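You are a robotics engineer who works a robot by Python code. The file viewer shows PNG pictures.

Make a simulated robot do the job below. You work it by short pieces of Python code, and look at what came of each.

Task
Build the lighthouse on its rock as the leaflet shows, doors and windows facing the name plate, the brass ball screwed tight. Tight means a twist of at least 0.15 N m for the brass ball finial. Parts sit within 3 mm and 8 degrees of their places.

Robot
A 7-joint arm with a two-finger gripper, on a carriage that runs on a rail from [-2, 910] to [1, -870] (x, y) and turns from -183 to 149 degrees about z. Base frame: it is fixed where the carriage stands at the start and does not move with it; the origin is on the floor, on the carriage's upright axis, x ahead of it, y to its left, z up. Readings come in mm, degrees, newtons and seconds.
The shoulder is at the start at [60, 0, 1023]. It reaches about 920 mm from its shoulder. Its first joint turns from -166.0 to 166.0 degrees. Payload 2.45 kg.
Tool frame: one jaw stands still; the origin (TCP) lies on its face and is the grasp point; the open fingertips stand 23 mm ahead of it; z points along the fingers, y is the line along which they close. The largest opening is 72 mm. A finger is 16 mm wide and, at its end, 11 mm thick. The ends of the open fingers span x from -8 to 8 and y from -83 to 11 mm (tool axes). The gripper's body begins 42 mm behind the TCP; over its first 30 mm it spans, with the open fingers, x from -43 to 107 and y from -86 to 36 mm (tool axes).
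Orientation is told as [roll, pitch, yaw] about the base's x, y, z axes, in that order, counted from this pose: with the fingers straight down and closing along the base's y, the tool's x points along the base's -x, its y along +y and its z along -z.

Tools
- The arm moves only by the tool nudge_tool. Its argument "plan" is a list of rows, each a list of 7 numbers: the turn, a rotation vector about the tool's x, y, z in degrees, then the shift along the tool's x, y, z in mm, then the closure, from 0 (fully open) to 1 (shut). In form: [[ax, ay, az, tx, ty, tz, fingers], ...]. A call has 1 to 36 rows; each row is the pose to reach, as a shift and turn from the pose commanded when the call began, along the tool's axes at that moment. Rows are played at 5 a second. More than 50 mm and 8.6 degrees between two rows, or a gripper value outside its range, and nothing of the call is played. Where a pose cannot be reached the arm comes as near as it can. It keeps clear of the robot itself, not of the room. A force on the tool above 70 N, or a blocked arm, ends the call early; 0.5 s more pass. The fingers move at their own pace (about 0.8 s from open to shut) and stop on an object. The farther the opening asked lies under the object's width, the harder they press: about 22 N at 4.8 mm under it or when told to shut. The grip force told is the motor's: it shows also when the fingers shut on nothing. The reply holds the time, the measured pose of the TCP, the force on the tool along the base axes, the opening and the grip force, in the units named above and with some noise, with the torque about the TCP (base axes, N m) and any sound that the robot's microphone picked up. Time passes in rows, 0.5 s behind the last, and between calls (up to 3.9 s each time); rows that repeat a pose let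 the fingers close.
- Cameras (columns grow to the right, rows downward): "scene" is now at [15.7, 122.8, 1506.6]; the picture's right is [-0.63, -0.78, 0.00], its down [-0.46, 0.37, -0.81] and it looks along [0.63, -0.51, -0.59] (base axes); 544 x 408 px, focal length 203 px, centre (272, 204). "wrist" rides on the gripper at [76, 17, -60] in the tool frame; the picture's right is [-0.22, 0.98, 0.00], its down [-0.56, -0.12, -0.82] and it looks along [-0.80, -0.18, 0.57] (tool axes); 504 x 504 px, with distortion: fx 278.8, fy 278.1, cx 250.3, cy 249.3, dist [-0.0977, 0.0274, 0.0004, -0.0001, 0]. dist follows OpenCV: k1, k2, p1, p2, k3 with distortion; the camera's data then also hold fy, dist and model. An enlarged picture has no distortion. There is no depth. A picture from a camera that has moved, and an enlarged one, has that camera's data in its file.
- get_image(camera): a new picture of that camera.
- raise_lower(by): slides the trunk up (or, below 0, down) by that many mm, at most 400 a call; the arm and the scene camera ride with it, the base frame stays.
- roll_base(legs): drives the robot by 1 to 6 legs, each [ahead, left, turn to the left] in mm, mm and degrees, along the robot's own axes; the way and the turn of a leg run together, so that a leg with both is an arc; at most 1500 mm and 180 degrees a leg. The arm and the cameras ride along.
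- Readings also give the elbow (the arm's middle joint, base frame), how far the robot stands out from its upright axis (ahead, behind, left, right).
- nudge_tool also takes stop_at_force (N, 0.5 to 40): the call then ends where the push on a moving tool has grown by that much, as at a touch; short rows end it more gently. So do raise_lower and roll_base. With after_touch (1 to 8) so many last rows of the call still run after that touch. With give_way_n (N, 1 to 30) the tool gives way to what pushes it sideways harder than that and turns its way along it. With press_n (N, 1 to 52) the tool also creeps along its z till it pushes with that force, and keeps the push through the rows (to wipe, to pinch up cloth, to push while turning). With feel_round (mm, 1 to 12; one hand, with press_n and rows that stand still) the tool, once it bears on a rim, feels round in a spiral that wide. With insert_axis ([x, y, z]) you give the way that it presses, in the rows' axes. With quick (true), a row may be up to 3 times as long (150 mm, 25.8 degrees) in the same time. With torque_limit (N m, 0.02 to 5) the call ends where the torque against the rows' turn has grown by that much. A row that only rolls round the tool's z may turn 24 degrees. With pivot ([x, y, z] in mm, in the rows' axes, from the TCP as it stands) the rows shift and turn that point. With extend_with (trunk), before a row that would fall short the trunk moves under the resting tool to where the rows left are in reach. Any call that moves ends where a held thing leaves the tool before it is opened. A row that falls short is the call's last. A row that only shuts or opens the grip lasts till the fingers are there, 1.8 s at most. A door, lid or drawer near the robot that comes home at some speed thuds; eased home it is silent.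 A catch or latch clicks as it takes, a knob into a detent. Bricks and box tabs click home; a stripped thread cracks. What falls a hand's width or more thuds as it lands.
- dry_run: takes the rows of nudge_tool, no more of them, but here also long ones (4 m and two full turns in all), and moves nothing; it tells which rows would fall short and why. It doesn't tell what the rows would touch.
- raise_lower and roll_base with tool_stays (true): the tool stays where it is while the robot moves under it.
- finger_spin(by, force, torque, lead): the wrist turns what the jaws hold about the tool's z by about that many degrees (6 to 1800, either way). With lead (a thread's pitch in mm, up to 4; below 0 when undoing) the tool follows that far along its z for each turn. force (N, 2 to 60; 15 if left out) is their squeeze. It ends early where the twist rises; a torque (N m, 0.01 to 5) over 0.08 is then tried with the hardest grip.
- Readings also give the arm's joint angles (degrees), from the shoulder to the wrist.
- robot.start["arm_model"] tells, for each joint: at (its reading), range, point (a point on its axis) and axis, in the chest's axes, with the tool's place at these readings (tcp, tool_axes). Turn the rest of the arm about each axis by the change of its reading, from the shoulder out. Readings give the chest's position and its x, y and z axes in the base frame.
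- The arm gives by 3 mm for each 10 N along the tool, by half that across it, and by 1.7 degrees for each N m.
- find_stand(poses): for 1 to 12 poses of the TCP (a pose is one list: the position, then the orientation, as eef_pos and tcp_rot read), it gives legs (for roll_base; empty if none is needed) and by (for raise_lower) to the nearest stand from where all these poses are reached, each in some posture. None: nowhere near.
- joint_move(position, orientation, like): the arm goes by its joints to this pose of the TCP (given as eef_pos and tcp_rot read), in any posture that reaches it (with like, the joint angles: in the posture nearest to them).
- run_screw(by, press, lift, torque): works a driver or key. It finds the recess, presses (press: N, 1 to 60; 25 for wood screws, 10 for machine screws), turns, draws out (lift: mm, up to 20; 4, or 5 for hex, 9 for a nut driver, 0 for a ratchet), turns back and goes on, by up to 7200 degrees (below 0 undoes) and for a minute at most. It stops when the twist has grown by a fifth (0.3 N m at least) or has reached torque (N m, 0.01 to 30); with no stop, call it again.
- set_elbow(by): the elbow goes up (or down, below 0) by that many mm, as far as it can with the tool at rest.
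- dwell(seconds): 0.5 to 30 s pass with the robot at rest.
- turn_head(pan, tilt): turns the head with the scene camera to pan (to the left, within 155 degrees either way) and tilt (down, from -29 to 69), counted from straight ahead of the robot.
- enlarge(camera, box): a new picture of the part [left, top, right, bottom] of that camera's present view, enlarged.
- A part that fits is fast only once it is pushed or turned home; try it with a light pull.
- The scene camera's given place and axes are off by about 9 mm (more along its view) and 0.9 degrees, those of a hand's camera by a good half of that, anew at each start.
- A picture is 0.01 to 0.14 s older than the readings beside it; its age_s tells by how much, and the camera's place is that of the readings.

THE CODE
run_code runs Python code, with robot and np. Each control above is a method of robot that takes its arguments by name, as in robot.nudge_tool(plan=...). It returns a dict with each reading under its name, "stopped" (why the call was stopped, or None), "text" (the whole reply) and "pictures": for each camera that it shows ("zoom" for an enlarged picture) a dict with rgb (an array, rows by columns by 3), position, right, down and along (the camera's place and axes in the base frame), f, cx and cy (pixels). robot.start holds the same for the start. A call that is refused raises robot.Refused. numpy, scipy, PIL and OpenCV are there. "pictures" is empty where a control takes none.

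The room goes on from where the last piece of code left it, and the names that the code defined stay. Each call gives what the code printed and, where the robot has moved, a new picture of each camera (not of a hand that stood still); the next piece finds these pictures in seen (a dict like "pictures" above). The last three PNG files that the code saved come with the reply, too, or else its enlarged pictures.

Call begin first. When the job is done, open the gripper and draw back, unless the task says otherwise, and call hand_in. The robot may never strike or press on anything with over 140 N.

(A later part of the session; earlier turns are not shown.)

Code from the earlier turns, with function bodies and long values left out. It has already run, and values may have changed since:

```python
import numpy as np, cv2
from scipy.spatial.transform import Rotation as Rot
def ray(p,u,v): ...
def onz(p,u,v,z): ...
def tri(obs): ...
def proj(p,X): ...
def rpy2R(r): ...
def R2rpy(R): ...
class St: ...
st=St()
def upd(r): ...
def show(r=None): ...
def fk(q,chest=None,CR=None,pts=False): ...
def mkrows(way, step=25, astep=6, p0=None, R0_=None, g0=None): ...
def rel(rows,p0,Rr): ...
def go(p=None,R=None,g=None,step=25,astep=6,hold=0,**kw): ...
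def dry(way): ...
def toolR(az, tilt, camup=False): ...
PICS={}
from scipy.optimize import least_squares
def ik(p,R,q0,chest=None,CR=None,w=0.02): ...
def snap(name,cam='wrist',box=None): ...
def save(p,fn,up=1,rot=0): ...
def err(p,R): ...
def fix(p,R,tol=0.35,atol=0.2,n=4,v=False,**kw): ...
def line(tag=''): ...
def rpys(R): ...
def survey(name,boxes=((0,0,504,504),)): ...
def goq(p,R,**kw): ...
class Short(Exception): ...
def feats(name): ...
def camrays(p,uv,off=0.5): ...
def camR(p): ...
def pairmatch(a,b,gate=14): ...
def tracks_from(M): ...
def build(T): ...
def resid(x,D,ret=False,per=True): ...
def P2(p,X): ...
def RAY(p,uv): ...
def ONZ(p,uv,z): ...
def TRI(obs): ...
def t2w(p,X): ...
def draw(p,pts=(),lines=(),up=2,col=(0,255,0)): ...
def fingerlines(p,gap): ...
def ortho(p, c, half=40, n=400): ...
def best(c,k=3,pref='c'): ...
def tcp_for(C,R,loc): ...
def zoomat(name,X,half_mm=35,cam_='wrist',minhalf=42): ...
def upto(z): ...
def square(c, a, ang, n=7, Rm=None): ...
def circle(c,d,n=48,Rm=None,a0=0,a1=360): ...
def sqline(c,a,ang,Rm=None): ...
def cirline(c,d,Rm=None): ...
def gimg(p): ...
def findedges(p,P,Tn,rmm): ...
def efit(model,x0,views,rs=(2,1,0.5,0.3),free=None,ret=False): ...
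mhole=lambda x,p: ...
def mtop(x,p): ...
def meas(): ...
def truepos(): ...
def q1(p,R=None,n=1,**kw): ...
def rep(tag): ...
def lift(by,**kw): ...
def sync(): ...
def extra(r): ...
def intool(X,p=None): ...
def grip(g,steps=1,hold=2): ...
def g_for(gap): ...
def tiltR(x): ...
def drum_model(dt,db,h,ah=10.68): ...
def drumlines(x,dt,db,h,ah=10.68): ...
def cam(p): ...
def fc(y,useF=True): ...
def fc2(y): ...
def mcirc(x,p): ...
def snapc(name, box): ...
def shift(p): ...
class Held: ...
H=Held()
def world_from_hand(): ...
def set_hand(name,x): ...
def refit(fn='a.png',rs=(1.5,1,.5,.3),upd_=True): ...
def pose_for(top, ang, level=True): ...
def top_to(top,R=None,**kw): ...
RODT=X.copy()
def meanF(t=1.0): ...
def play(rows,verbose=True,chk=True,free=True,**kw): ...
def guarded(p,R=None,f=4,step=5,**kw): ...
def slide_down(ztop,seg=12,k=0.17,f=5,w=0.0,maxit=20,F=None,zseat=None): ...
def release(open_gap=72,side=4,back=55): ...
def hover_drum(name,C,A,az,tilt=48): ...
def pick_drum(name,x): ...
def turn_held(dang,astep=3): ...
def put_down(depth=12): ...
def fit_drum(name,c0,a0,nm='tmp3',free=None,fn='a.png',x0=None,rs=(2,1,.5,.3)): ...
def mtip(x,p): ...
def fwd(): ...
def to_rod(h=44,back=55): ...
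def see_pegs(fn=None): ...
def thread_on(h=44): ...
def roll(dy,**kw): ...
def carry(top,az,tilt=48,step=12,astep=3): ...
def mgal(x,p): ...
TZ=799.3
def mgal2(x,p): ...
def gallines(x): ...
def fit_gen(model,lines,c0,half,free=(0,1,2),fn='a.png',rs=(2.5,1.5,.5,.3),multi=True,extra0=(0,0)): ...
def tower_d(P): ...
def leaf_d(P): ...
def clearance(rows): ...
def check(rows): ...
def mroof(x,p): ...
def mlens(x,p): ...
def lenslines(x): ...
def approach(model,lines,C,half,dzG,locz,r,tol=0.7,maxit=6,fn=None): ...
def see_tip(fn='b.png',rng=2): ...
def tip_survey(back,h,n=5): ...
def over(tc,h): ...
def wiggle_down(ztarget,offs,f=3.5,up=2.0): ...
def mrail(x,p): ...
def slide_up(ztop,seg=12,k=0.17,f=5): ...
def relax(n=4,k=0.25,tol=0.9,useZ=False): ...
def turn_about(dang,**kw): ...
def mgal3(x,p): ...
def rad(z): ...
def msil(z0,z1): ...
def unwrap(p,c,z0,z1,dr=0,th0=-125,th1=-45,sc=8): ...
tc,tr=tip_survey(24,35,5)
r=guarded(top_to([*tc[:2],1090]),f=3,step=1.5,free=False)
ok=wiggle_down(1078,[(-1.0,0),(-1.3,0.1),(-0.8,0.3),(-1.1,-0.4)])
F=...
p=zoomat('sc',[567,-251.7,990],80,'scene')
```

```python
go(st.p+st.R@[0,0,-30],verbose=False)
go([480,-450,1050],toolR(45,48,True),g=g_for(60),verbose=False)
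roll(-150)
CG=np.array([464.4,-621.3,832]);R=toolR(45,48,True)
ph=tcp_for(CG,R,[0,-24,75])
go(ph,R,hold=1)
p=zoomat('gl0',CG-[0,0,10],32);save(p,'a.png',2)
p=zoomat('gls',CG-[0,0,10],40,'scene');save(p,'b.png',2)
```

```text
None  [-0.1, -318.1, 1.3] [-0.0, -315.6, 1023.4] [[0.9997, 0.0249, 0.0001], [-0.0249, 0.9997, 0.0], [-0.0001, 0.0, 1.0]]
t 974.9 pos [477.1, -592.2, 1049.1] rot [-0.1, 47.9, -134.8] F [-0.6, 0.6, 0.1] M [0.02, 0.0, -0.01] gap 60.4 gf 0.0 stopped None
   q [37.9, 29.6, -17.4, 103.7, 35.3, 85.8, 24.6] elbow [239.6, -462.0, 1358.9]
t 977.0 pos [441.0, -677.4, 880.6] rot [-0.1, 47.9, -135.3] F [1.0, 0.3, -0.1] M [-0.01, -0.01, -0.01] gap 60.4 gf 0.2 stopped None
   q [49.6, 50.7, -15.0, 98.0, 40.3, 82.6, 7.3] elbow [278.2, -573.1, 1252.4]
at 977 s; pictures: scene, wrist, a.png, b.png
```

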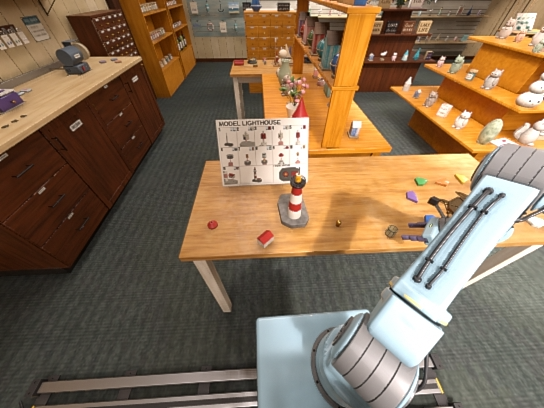

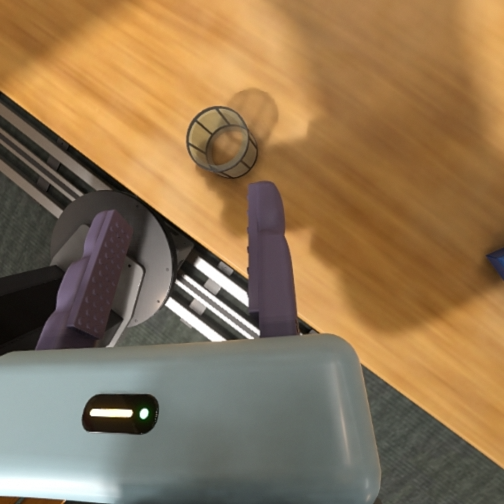

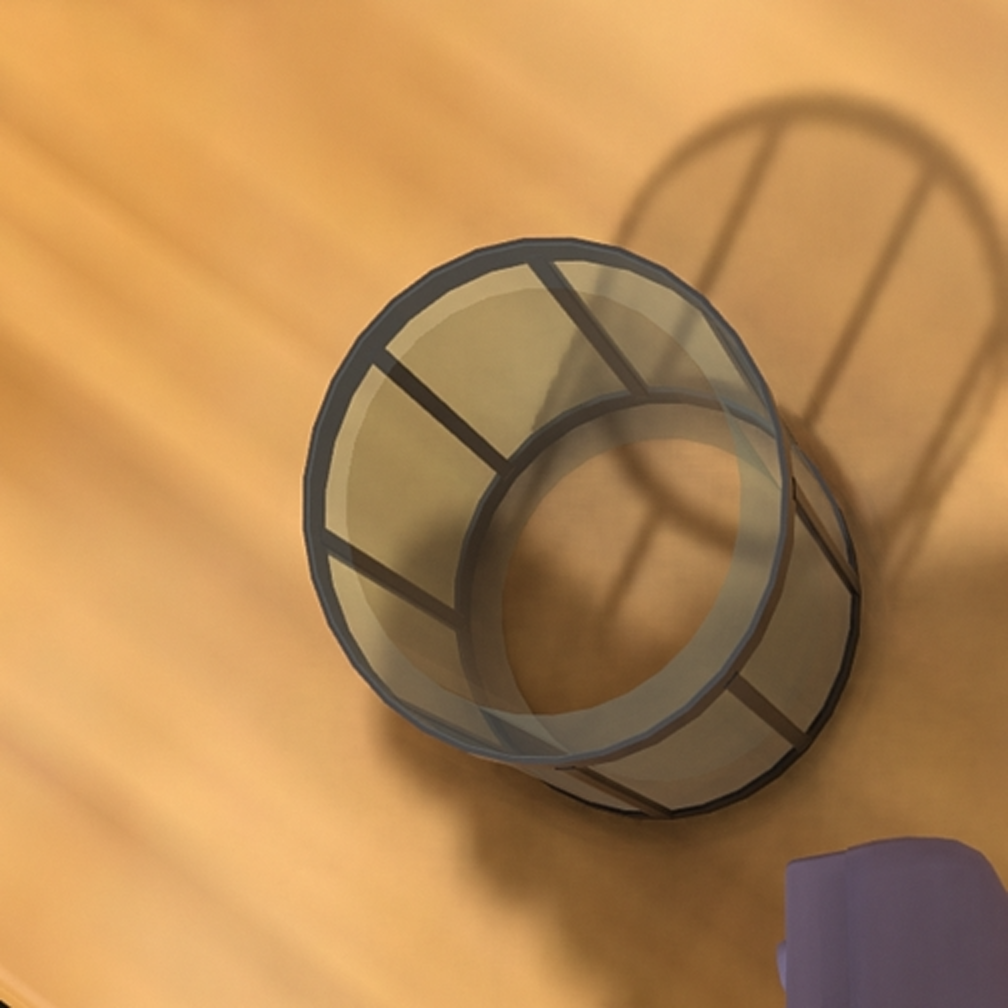

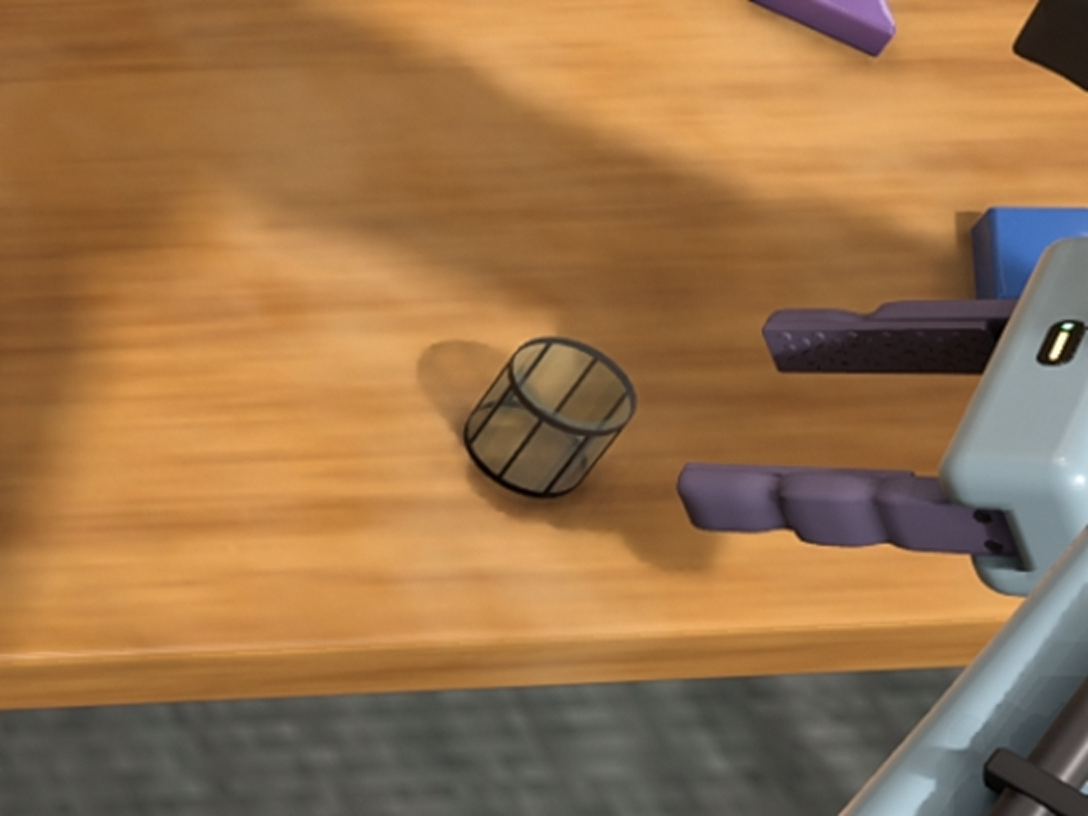

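```python
p=PICS['gl0']
topuv=np.array([[304,500],[330,385],[400,295],[550,238],[700,293],[772,400],[795,490],[770,615],[680,715],[540,765],[400,715],[320,600]])/2
botuv=np.array([[860,600],[850,680],[805,755],[740,803],[660,821],[580,803]])/2
def res(x):
    a=ONZ(p,topuv,x[2]) if False else np.array([ONZ(p,u,x[2]) for u in topuv]);b=np.array([ONZ(p,u,TZ) for u in botuv])
    return np.r_[np.linalg.norm(a[:,:2]-x[:2],axis=1)-x[3]/2,np.linalg.norm(b[:,:2]-x[:2],axis=1)-x[3]/2]
s=least_squares(res,[464,-621,832,34]);print(s.x,s.fun.round(2))
inn=np.array([[346,500],[560,288],[742,470],[540,715],[400,360],[690,640]])/2
print([np.linalg.norm(ONZ(p,u,s.x[2])[:2]-s.x[:2])*2 for u in inn])
bars=np.array([[535,252],[375,352],[322,538],[735,678],[575,768]])/2
print([np.degrees(np.arctan2(*(ONZ(p,u,s.x[2]-1.5)[:2]-s.x[:2])[::-1]))%45 for u in bars])
print([k for k in PICS if k.startswith('l')])
```

```text
[ 465.76 -627.34  834.74   34.48] [ 0.01  0.1   0.01 -0.03 -0.05 -0.16  0.25  0.29 -0.28 -0.04 -0.   -0.02
 -0.19  0.06  0.03  0.02  0.01 -0.01]
[np.float64(28.35153527870017), np.float64(28.126560359260438), np.float64(27.96779620861841), np.float64(27.66683862802238), np.float64(28.187809158986084), np.float64(27.398104327543546)]
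[np.float64(38.175594492432765), np.float64(38.80692165324196), np.float64(39.65492368236764), np.float64(39.456708225411816), np.float64(40.98318407418594)]
['l0_0', 'le0_0', 'le1_0', 'le2_0']
at 977 s; pictures: none, as the robot has not moved
```

```python
p=snap('lf1','scene',(214,135,274,190));save(p,'a.png',2)
p=snap('lf2','scene',(250,135,310,180));save(p,'b.png',2)
print([ (k,PICS[k]['cam']) for k in PICS])
```

```text
Traceback (most recent call last):
  File "code114", line 3, in <module>
    print([ (k,PICS[k]['cam']) for k in PICS])
               ~~~~~~~^^^^^^^
KeyError: 'cam'
at 977 s; pictures: a.png, b.png
```

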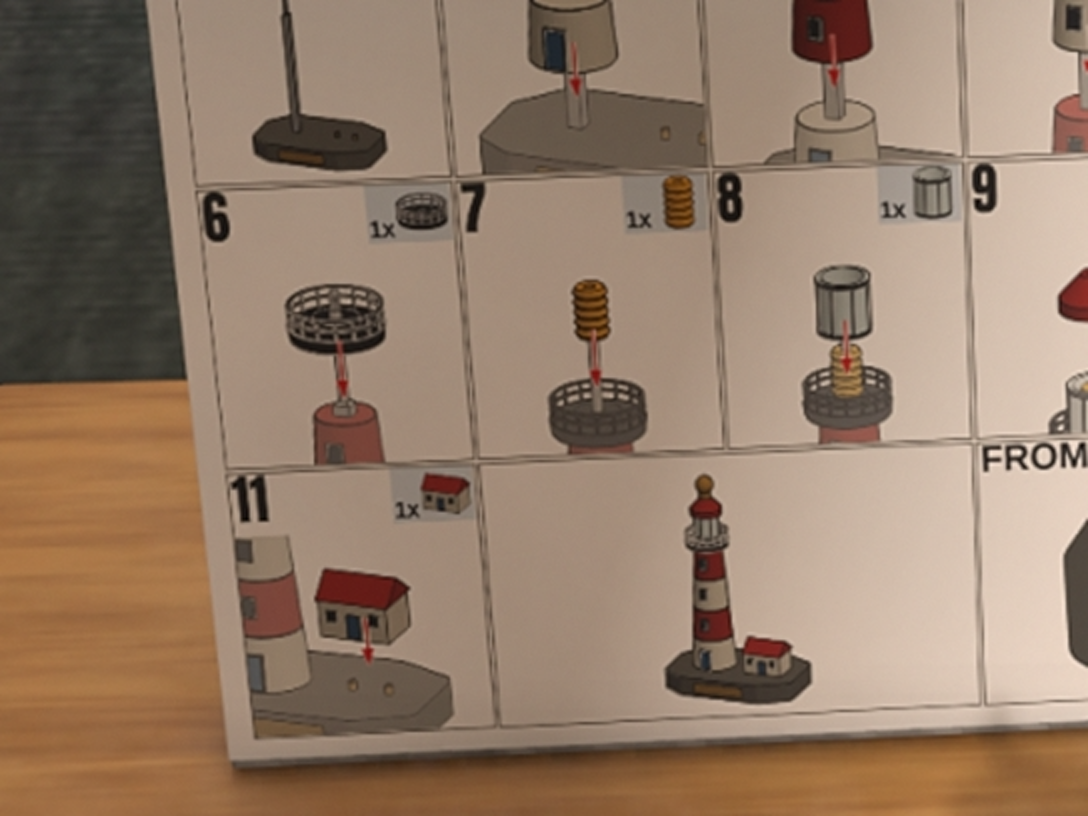

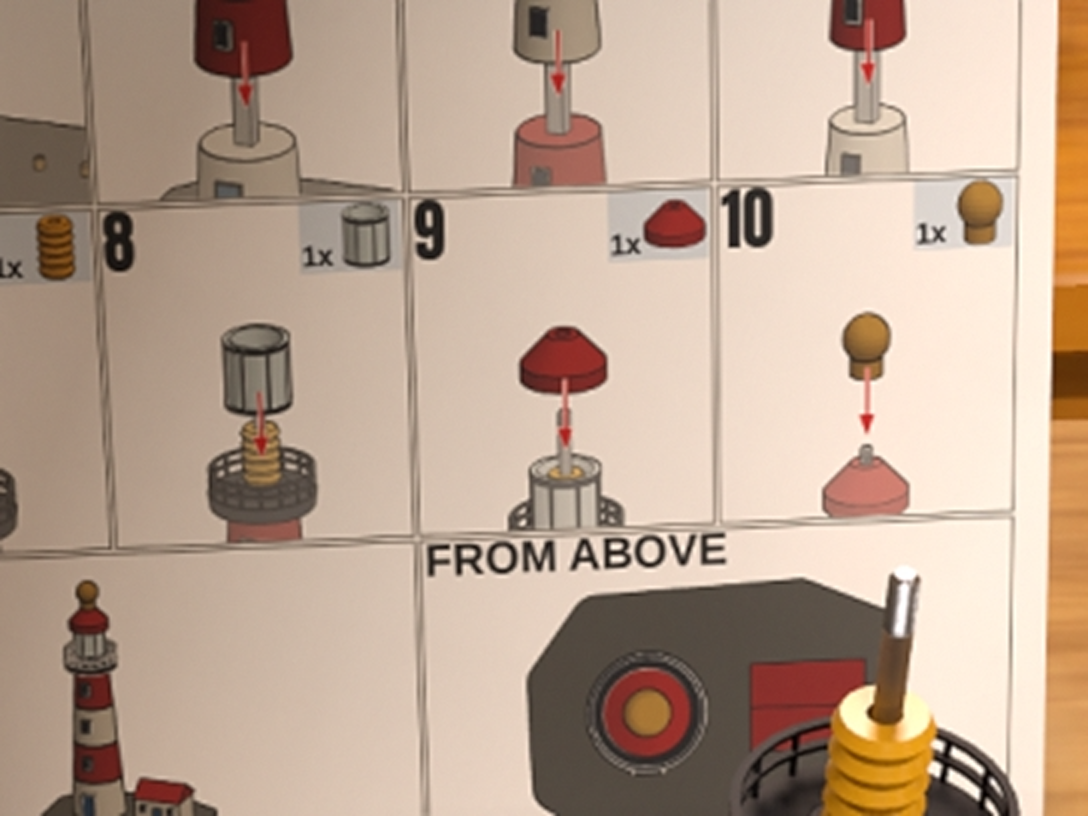

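```python
def mglass(x,p):
    Rm=Rot.from_rotvec(np.radians([x[3],x[4],0])).as_matrix();c=np.array(x[:3])
    return circle(c,34.5,n=72,Rm=Rm)
def glasslines(x):
    Rm=Rot.from_rotvec(np.radians([x[3],x[4],0])).as_matrix();c=np.array(x[:3])
    return [cirline(c,34.5,Rm),cirline(c-Rm[:,2]*35.4,34.5,Rm),cirline(c,27.9,Rm)]
CG=np.array([465.8,-627.3,834.7]);R=st.R.copy();G=CG-[0,0,7]
rr=guarded(tcp_for(G,R,[0,-(17.2+6),14]),R,f=3,step=4)
x=fit_gen(mglass,glasslines,CG,26,free=(0,1),rs=(1,.4,.25))
d=intool(x[:3]-[0,0,7])-[0,-18.2,14];print(d)
```

```text
fit [ 464.43 -627.22  834.7     0.      0.  ] (0.38, 0.81, 72) tool [  3.49 -24.47   9.88]
[-1.7  -6.26  0.57]
at 981 s; pictures: scene, wrist, a.png
```

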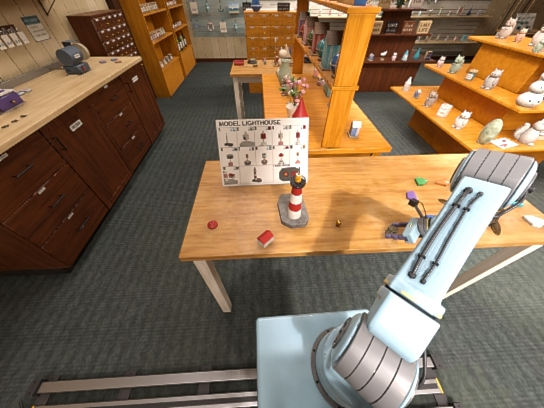

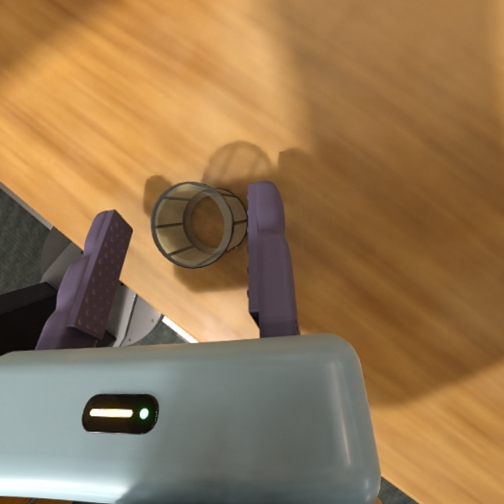

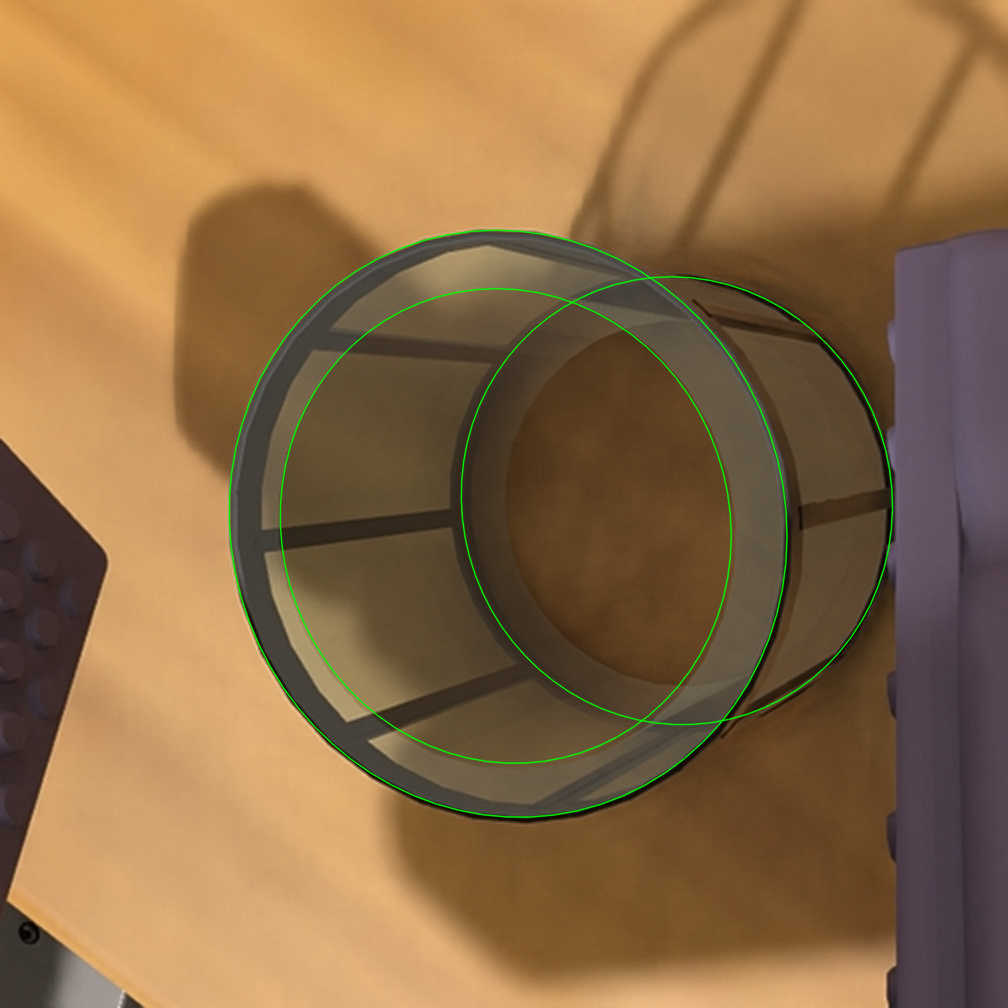

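```python
for i in range(5):
    if abs(d[1])<0.7 and np.hypot(d[0],d[2])<1.8: break
    if d[1]<-3: d[1]+=0.8
    guarded(st.p+R@d*(1 if i==0 else 0.8),R,step=2,f=3,free=False)
    x=fit_gen(mglass,glasslines,x[:3],26,free=(0,1,2),rs=(1,.4,.25))
    d=intool(x[:3]-[0,0,7])-[0,-18.2,14];print(d)
grip(g_for(39));grip(g_for(29.5),steps=3,hold=3)
x=fit_gen(mglass,glasslines,x[:3],26,free=(0,1,2),rs=(1,.4,.25))
H.c=intool(x[:3]);print(H.c)
```

```text
fit [ 465.15 -625.94  834.39    0.      0.  ] (0.22, 0.97, 72) tool [  6.31 -19.5    9.26]
[ 1.11 -1.29 -0.04]
fit [ 465.65 -627.76  834.02    0.      0.  ] (0.23, 0.97, 72) tool [  5.68 -18.14   9.72]
[0.48 0.07 0.41]
grip 0.45833333333333337 gap 39.3 gf 0.0 F [1.3, -0.4, 0.4] mean force: [-0.26, -0.07, -0.18]
grip 0.5902777777777778 gap 33.1 gf 13.2 F [0.6, 0.2, 0.4] mean force: [-0.01, 0.23, -0.06]
fit [ 466.37 -628.26  832.93    0.      0.  ] (0.3, 0.86, 72) tool [  5.06 -17.27  10.5 ]
[  5.06 -17.27  10.5 ]
at 985 s; pictures: scene, wrist, a.png
```

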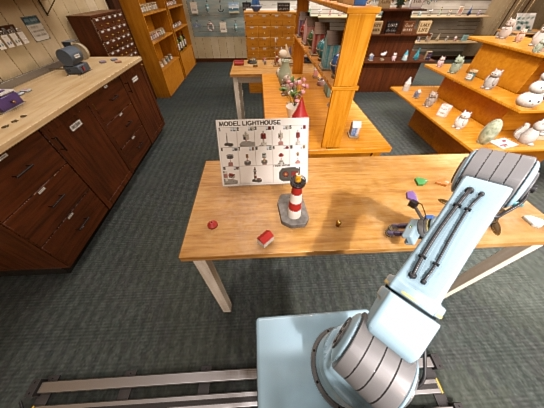

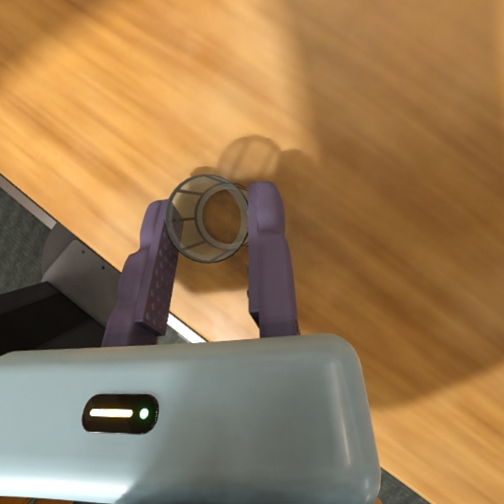

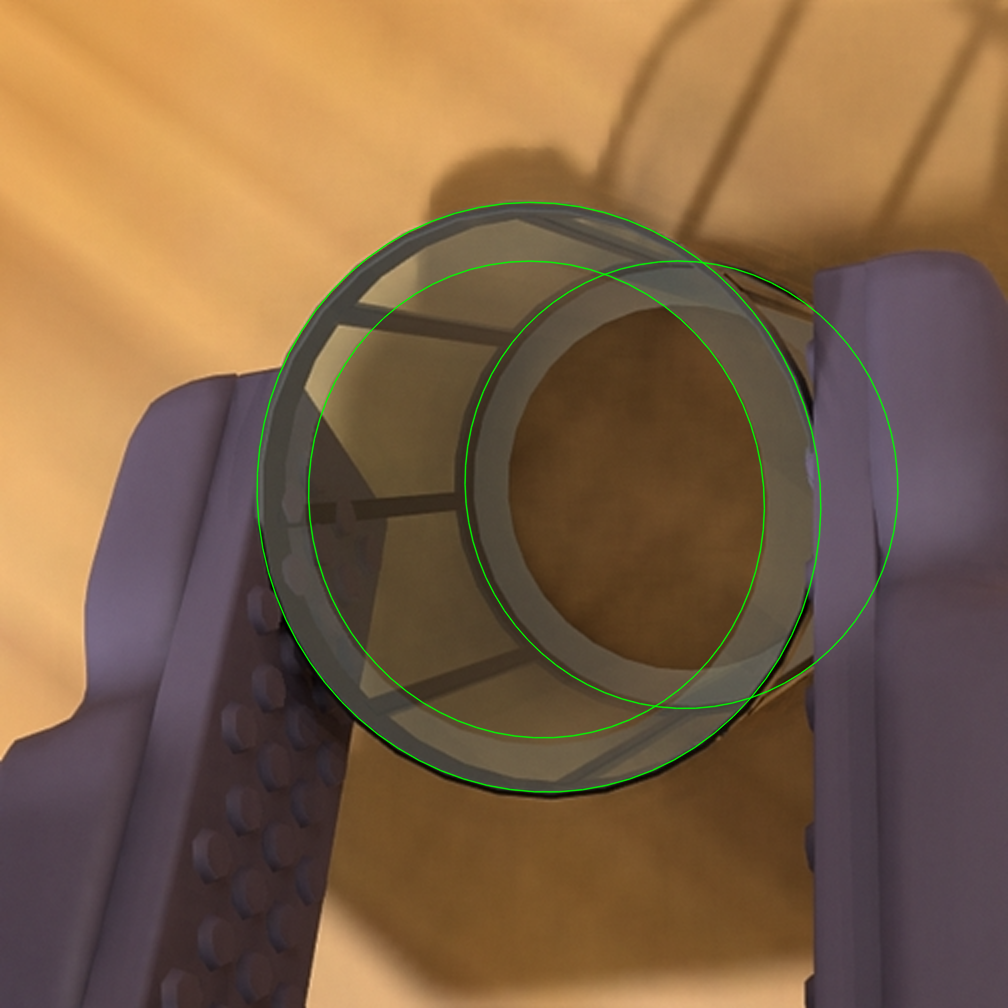

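```python
guarded(st.p+[0,0,20],f=5,step=4)
x=fit_gen(mglass,glasslines,st.mp+st.mR@H.c,26,free=(0,1,2),rs=(1,.4,.25));print(st.last['finger_gap'])
assert np.linalg.norm(intool(x[:3])-H.c)<2
carry([466,-600,1000],50,step=20)
carry([500,-400,1115],56,step=20)
carry([*(RODT-fwd()*40)[:2],1112],56,step=15)
upd(robot.dwell(seconds=0.5));show()
x=fit_gen(mglass,glasslines,st.mp+st.mR@H.c,26,free=(0,1,2),rs=(1,.4,.25))
```

```text
fit [ 467.96 -625.93  853.16    0.      0.  ] (0.35, 0.81, 72) tool [  5.01 -17.3   10.56]
33.1
t 993.9 pos [552.0, -305.4, 1114.6] rot [0.1, 47.8, -123.9] F [-0.2, 0.3, -0.3] M [0.0, 0.0, 0.0] gap 33.1 gf 12.6 stopped None
   q [7.9, 16.0, -8.7, 111.6, 46.4, 63.5, 51.8] elbow [208.4, -336.6, 1402.7]
fit [ 543.59 -286.16 1110.5     0.      0.  ] (0.33, 0.83, 72) tool [  4.54 -17.73  11.08]
at 994 s; pictures: scene, wrist, a.png
```

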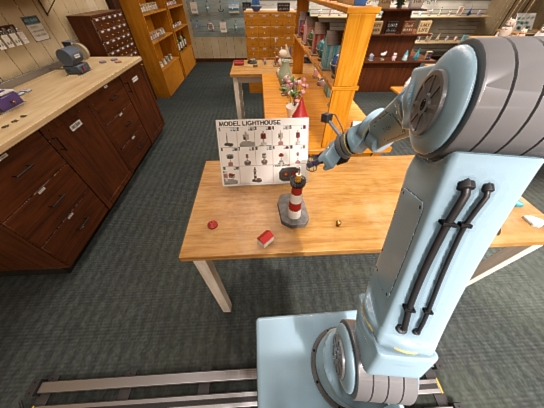

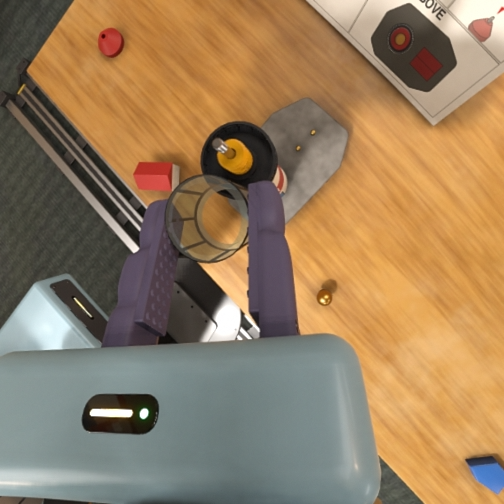

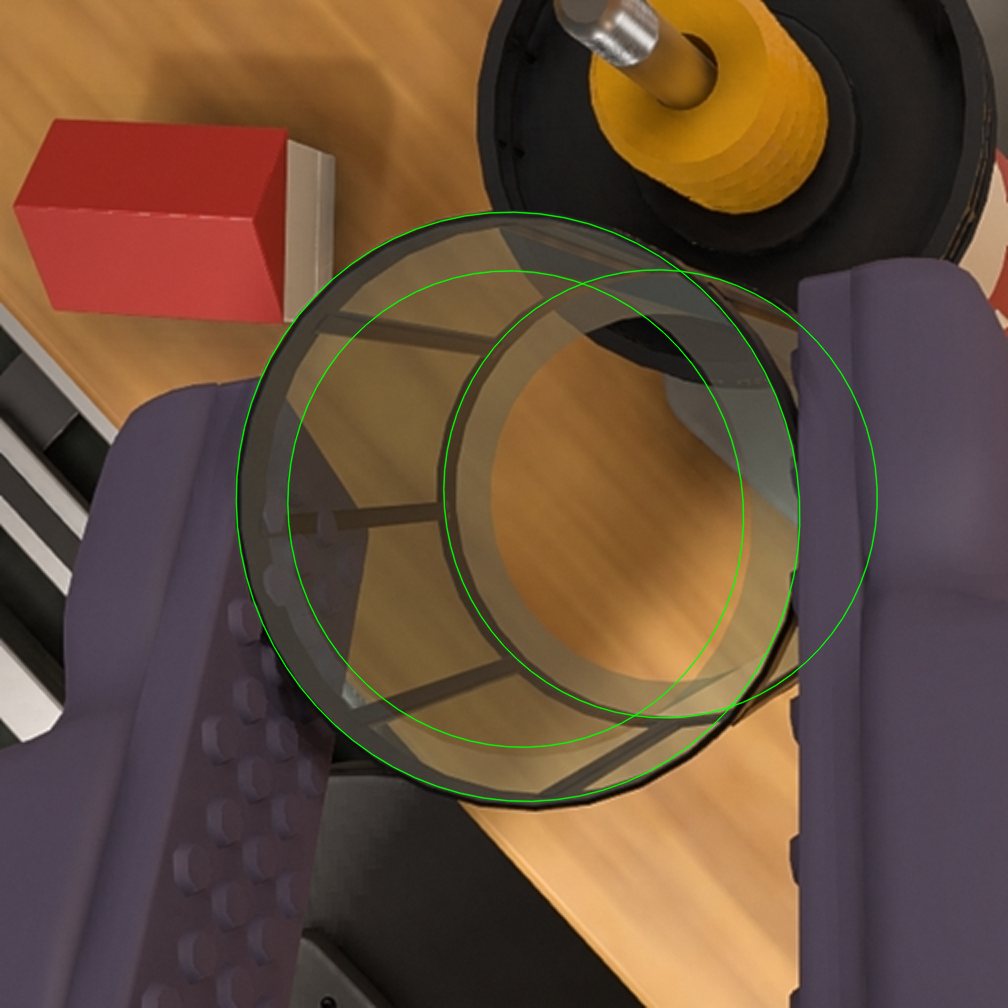

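```python
H.c=np.array([5.7,-17.2,9.9])
tc,tr=tip_survey(34,42,4)
over(tc,37)
r=guarded(top_to([*tc[:2],1046]),f=2.5,step=3,free=False)
F=meanF();print(F,'cmd',st.p+st.R@H.c,'read',st.mp+st.mR@H.c)
c=st.mp+st.mR@H.c
p=zoomat('g',c-[0,0,20],22)
save(draw(p,lines=[cirline(c-[0,0,35],27.9),cirline([c[0],c[1],1006],26.15),cirline([c[0],c[1],1035.5],17.03)]),'a.png');save(p,'b.png',2)
```

```text
tip [ 565.29 -253.75 1068.92] (0.02, 0.96, 24) in cmd frame [ 564.19 -252.82 1069.53]
tip [ 565.06 -252.23 1068.92] (0.17, 1.0, 24) in cmd frame [ 563.74 -253.35 1070.53]
tip [ 565.15 -251.6  1068.92] (0.12, 0.96, 24) in cmd frame [ 563.91 -252.29 1069.03]
tip [ 565.69 -253.19 1068.92] (0.02, 0.96, 24) in cmd frame [ 563.93 -252.49 1068.93]
cmd [ 563.94 -252.74 1069.51] [0.16 0.4  0.63] read [ 565.3  -252.69 1068.92] [0.24 0.83 0.  ]
[ 0.32 -0.12 -0.14] cmd [ 563.94 -252.74 1046.  ] read [ 565.78 -252.13 1044.75]
at 1005 s; pictures: scene, wrist, a.png, b.png
```

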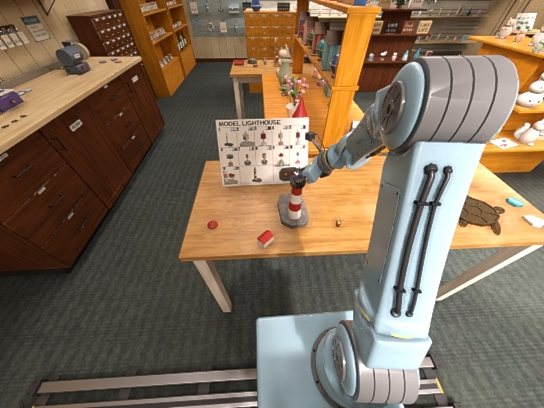

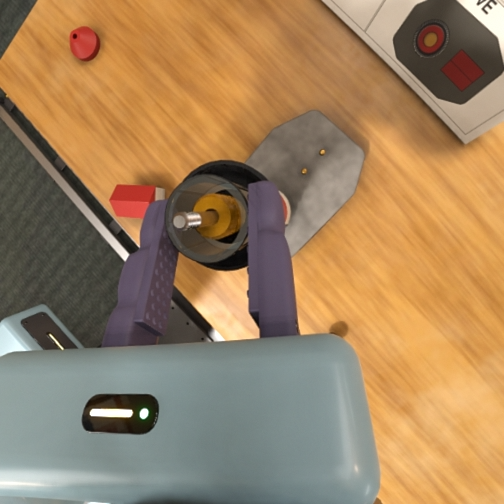

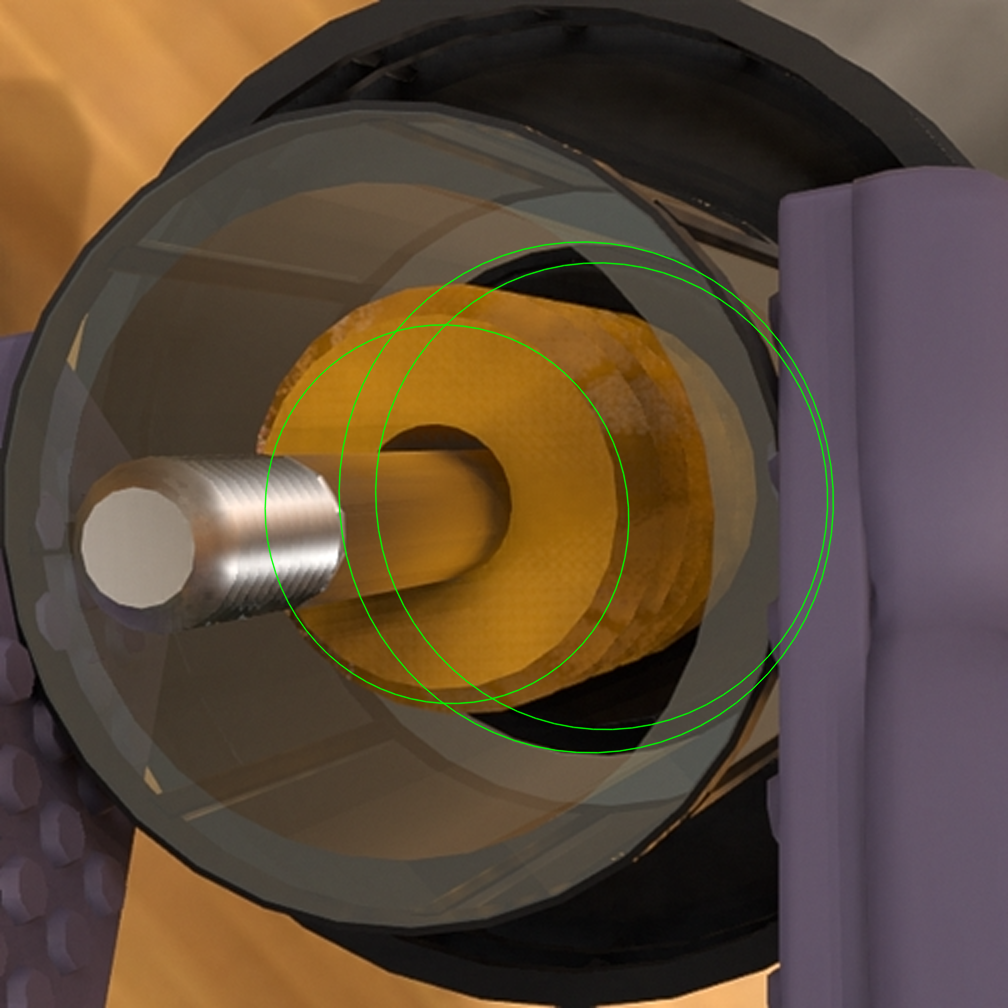

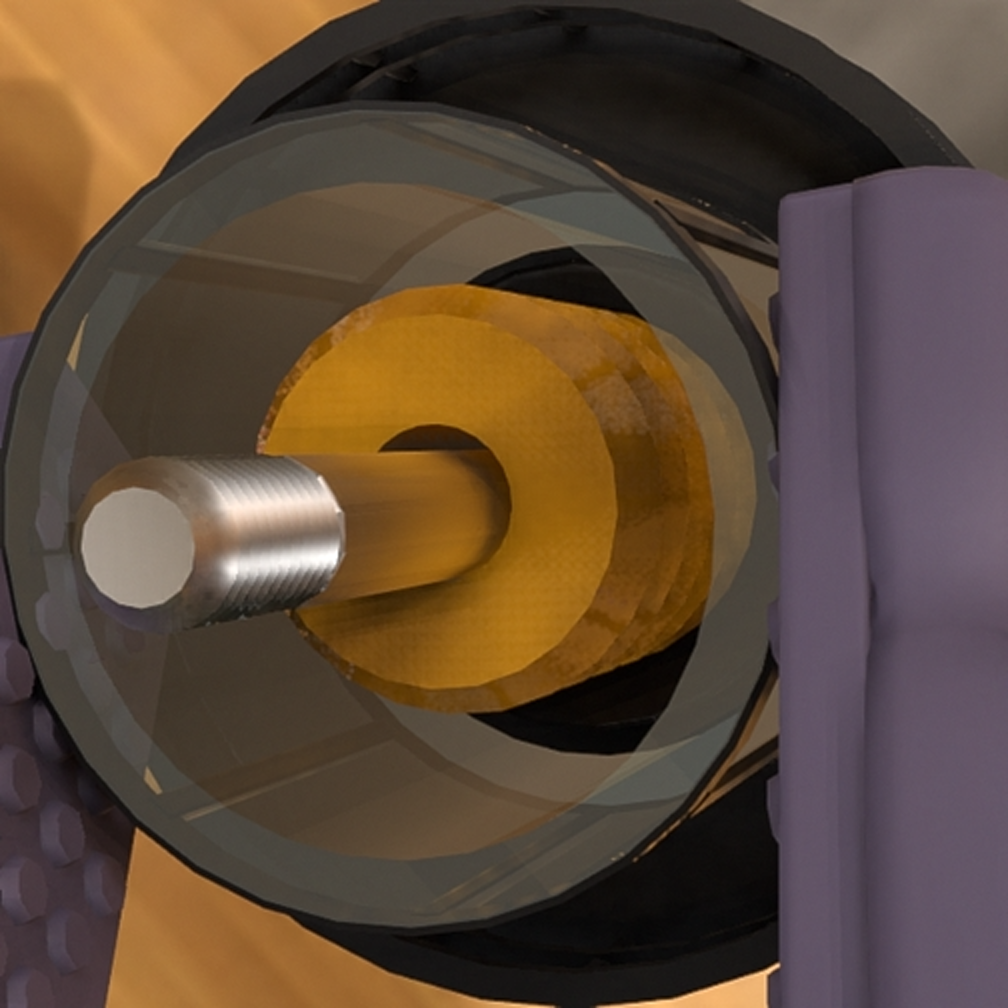

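```python
p=PICS['g']
uv=np.array([[165,175],[215,100],[300,32],[800,25],[900,92],[965,160],[320,925],[450,985],[590,1003],[740,985]])/2
W=np.array([ONZ(p,u,1013.8) for u in uv])
s=least_squares(lambda x:np.linalg.norm(W[:6,:2]-x[:2],axis=1)-55.45/2,c[:2]);print(s.x,s.fun.round(2),c, np.linalg.norm(W[:,:2]-s.x,axis=1))
d=s.x-c[:2];print(d)
d=np.clip(d,-1,1)
ok=wiggle_down(1034,[tuple(d)],f=3,up=0.5)
```

```text
[ 565.62 -251.58] [-0.34  0.2   0.2  -0.19 -0.01  0.08] [ 565.78 -252.13 1044.75] [27.39 27.93 27.92 27.54 27.72 27.81 27.41 27.58 27.62 28.1 ]
[-0.16  0.55]
(np.float64(-0.15785280353304643), np.float64(0.5546461575782473)) [ 564.18 -253.53 1041.65] [-0.05 -0.02  0.34] STOP
at 1008 s; pictures: scene, wrist
```

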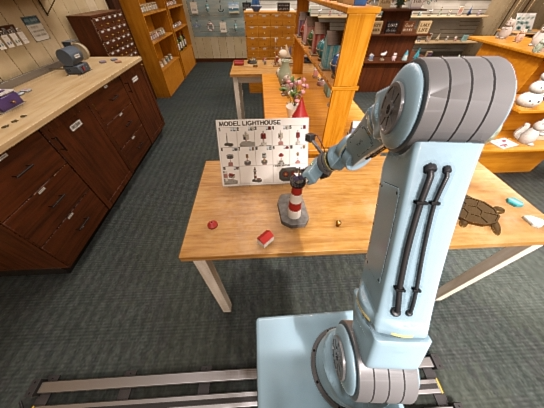

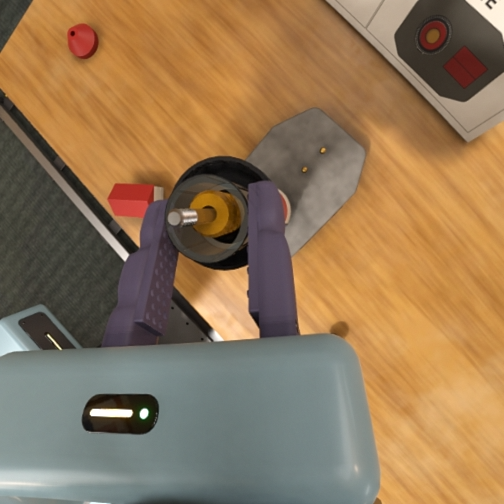

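```python
def mrail2(x,p):
    a=np.degrees(np.arctan2(fwd()[1],fwd()[0]))
    A=circle([x[0],x[1],1013.8],55.45,n=36,a0=a-48,a1=a+32)
    return A
def glass_off(fn='a.png'):
    c=st.mp+st.mR@H.c;p=zoomat('g',c-[0,0,20],26)
    x,q=efit(mrail2,[c[0],c[1]],[p],rs=(2.5,1,.4,.25));print('rail',x,q,'off',x-c[:2])
    save(draw(p,lines=[cirline([*x,1013.8],55.45),cirline(c-[0,0,35.4],27.9),cirline([*x,1006],26.15)]),fn)
    return x-c[:2]
d=glass_off()
```

```text
rail [ 564.43 -252.02] (0.26, 0.97, 36) off [0.25 1.51]
at 1008 s; pictures: a.png
```

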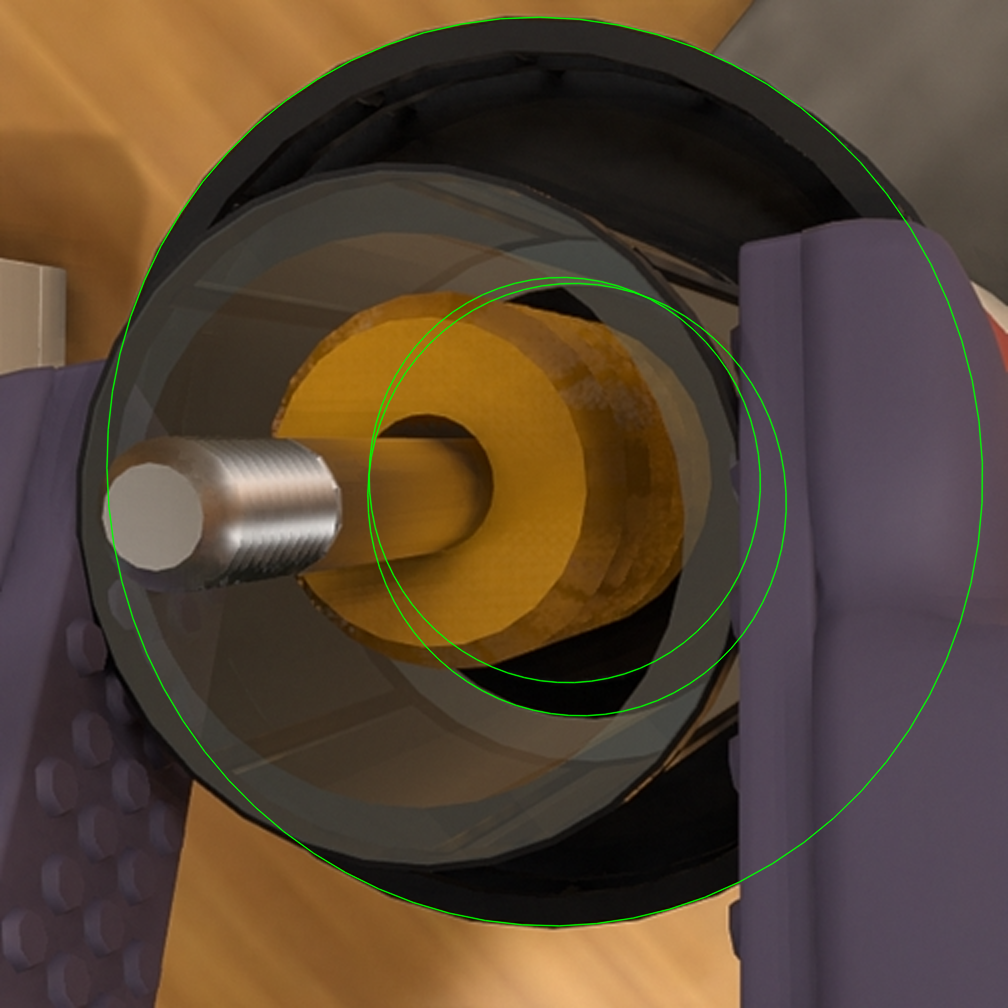

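```python
ok=wiggle_down(1034,[(0.4,1.3)],f=3,up=2)
d=glass_off()
```

```text
(0.4, 1.3) [ 565.14 -251.89 1037.17] [-0.05  0.    0.31] STOP
rail [ 565.61 -252.2 ] (0.24, 0.97, 36) off [ 0.47 -0.3 ]
at 1011 s; pictures: scene, wrist, a.png
```

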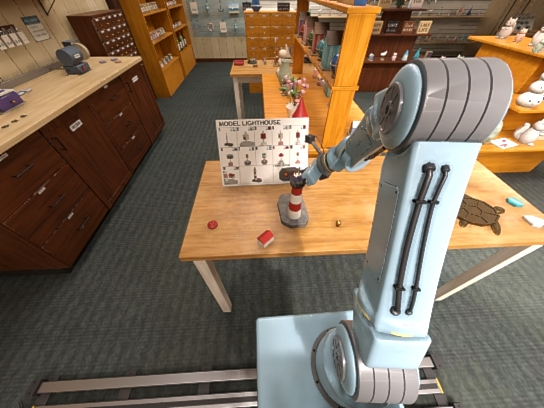

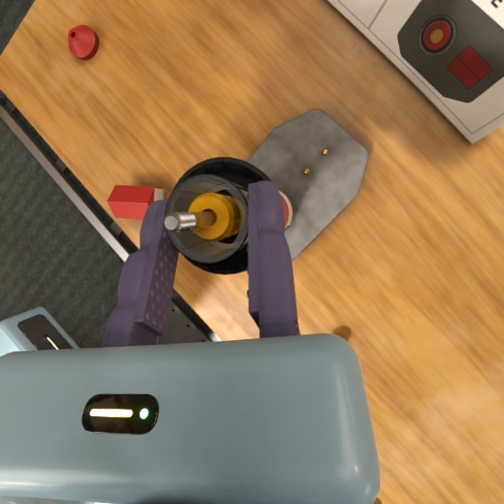

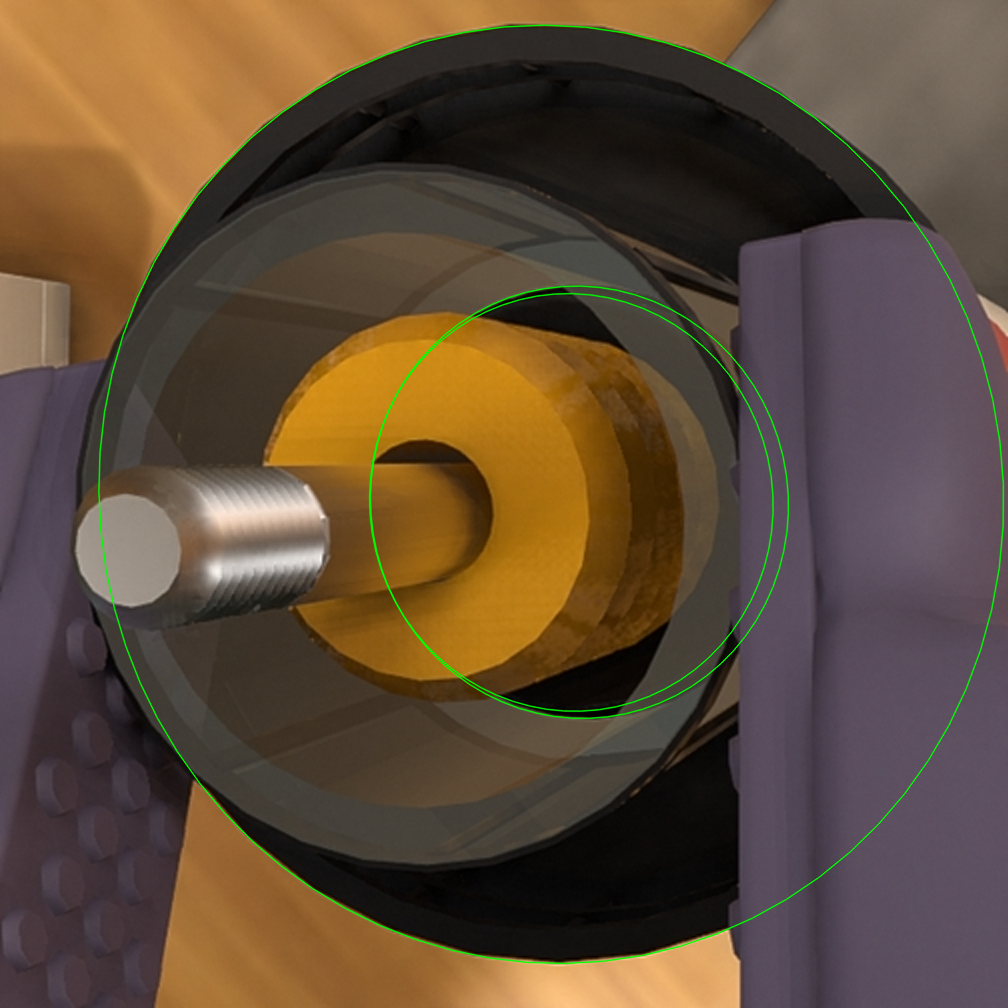

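```python
release(44,3,55)
x=fit_gen(mglass,glasslines,np.array([565.5,-252.2,1037.5]),34,free=(0,1,2),rs=(1,.4,.25))
p=zoomat('sc',[567,-251.7,990],80,'scene');save(p,'b.png',2)
```

```text
grip 0.38888888888888884 gap 43.6 gf 0.0 F [0.7, -0.1, 0.3] mean force: [-0.04, -0.11, 0.08]
fit [ 564.58 -251.84 1036.71    0.      0.  ] (0.28, 0.85, 72) tool [  4.55 -20.37  64.87]
at 1016 s; pictures: scene, wrist, a.png, b.png
```

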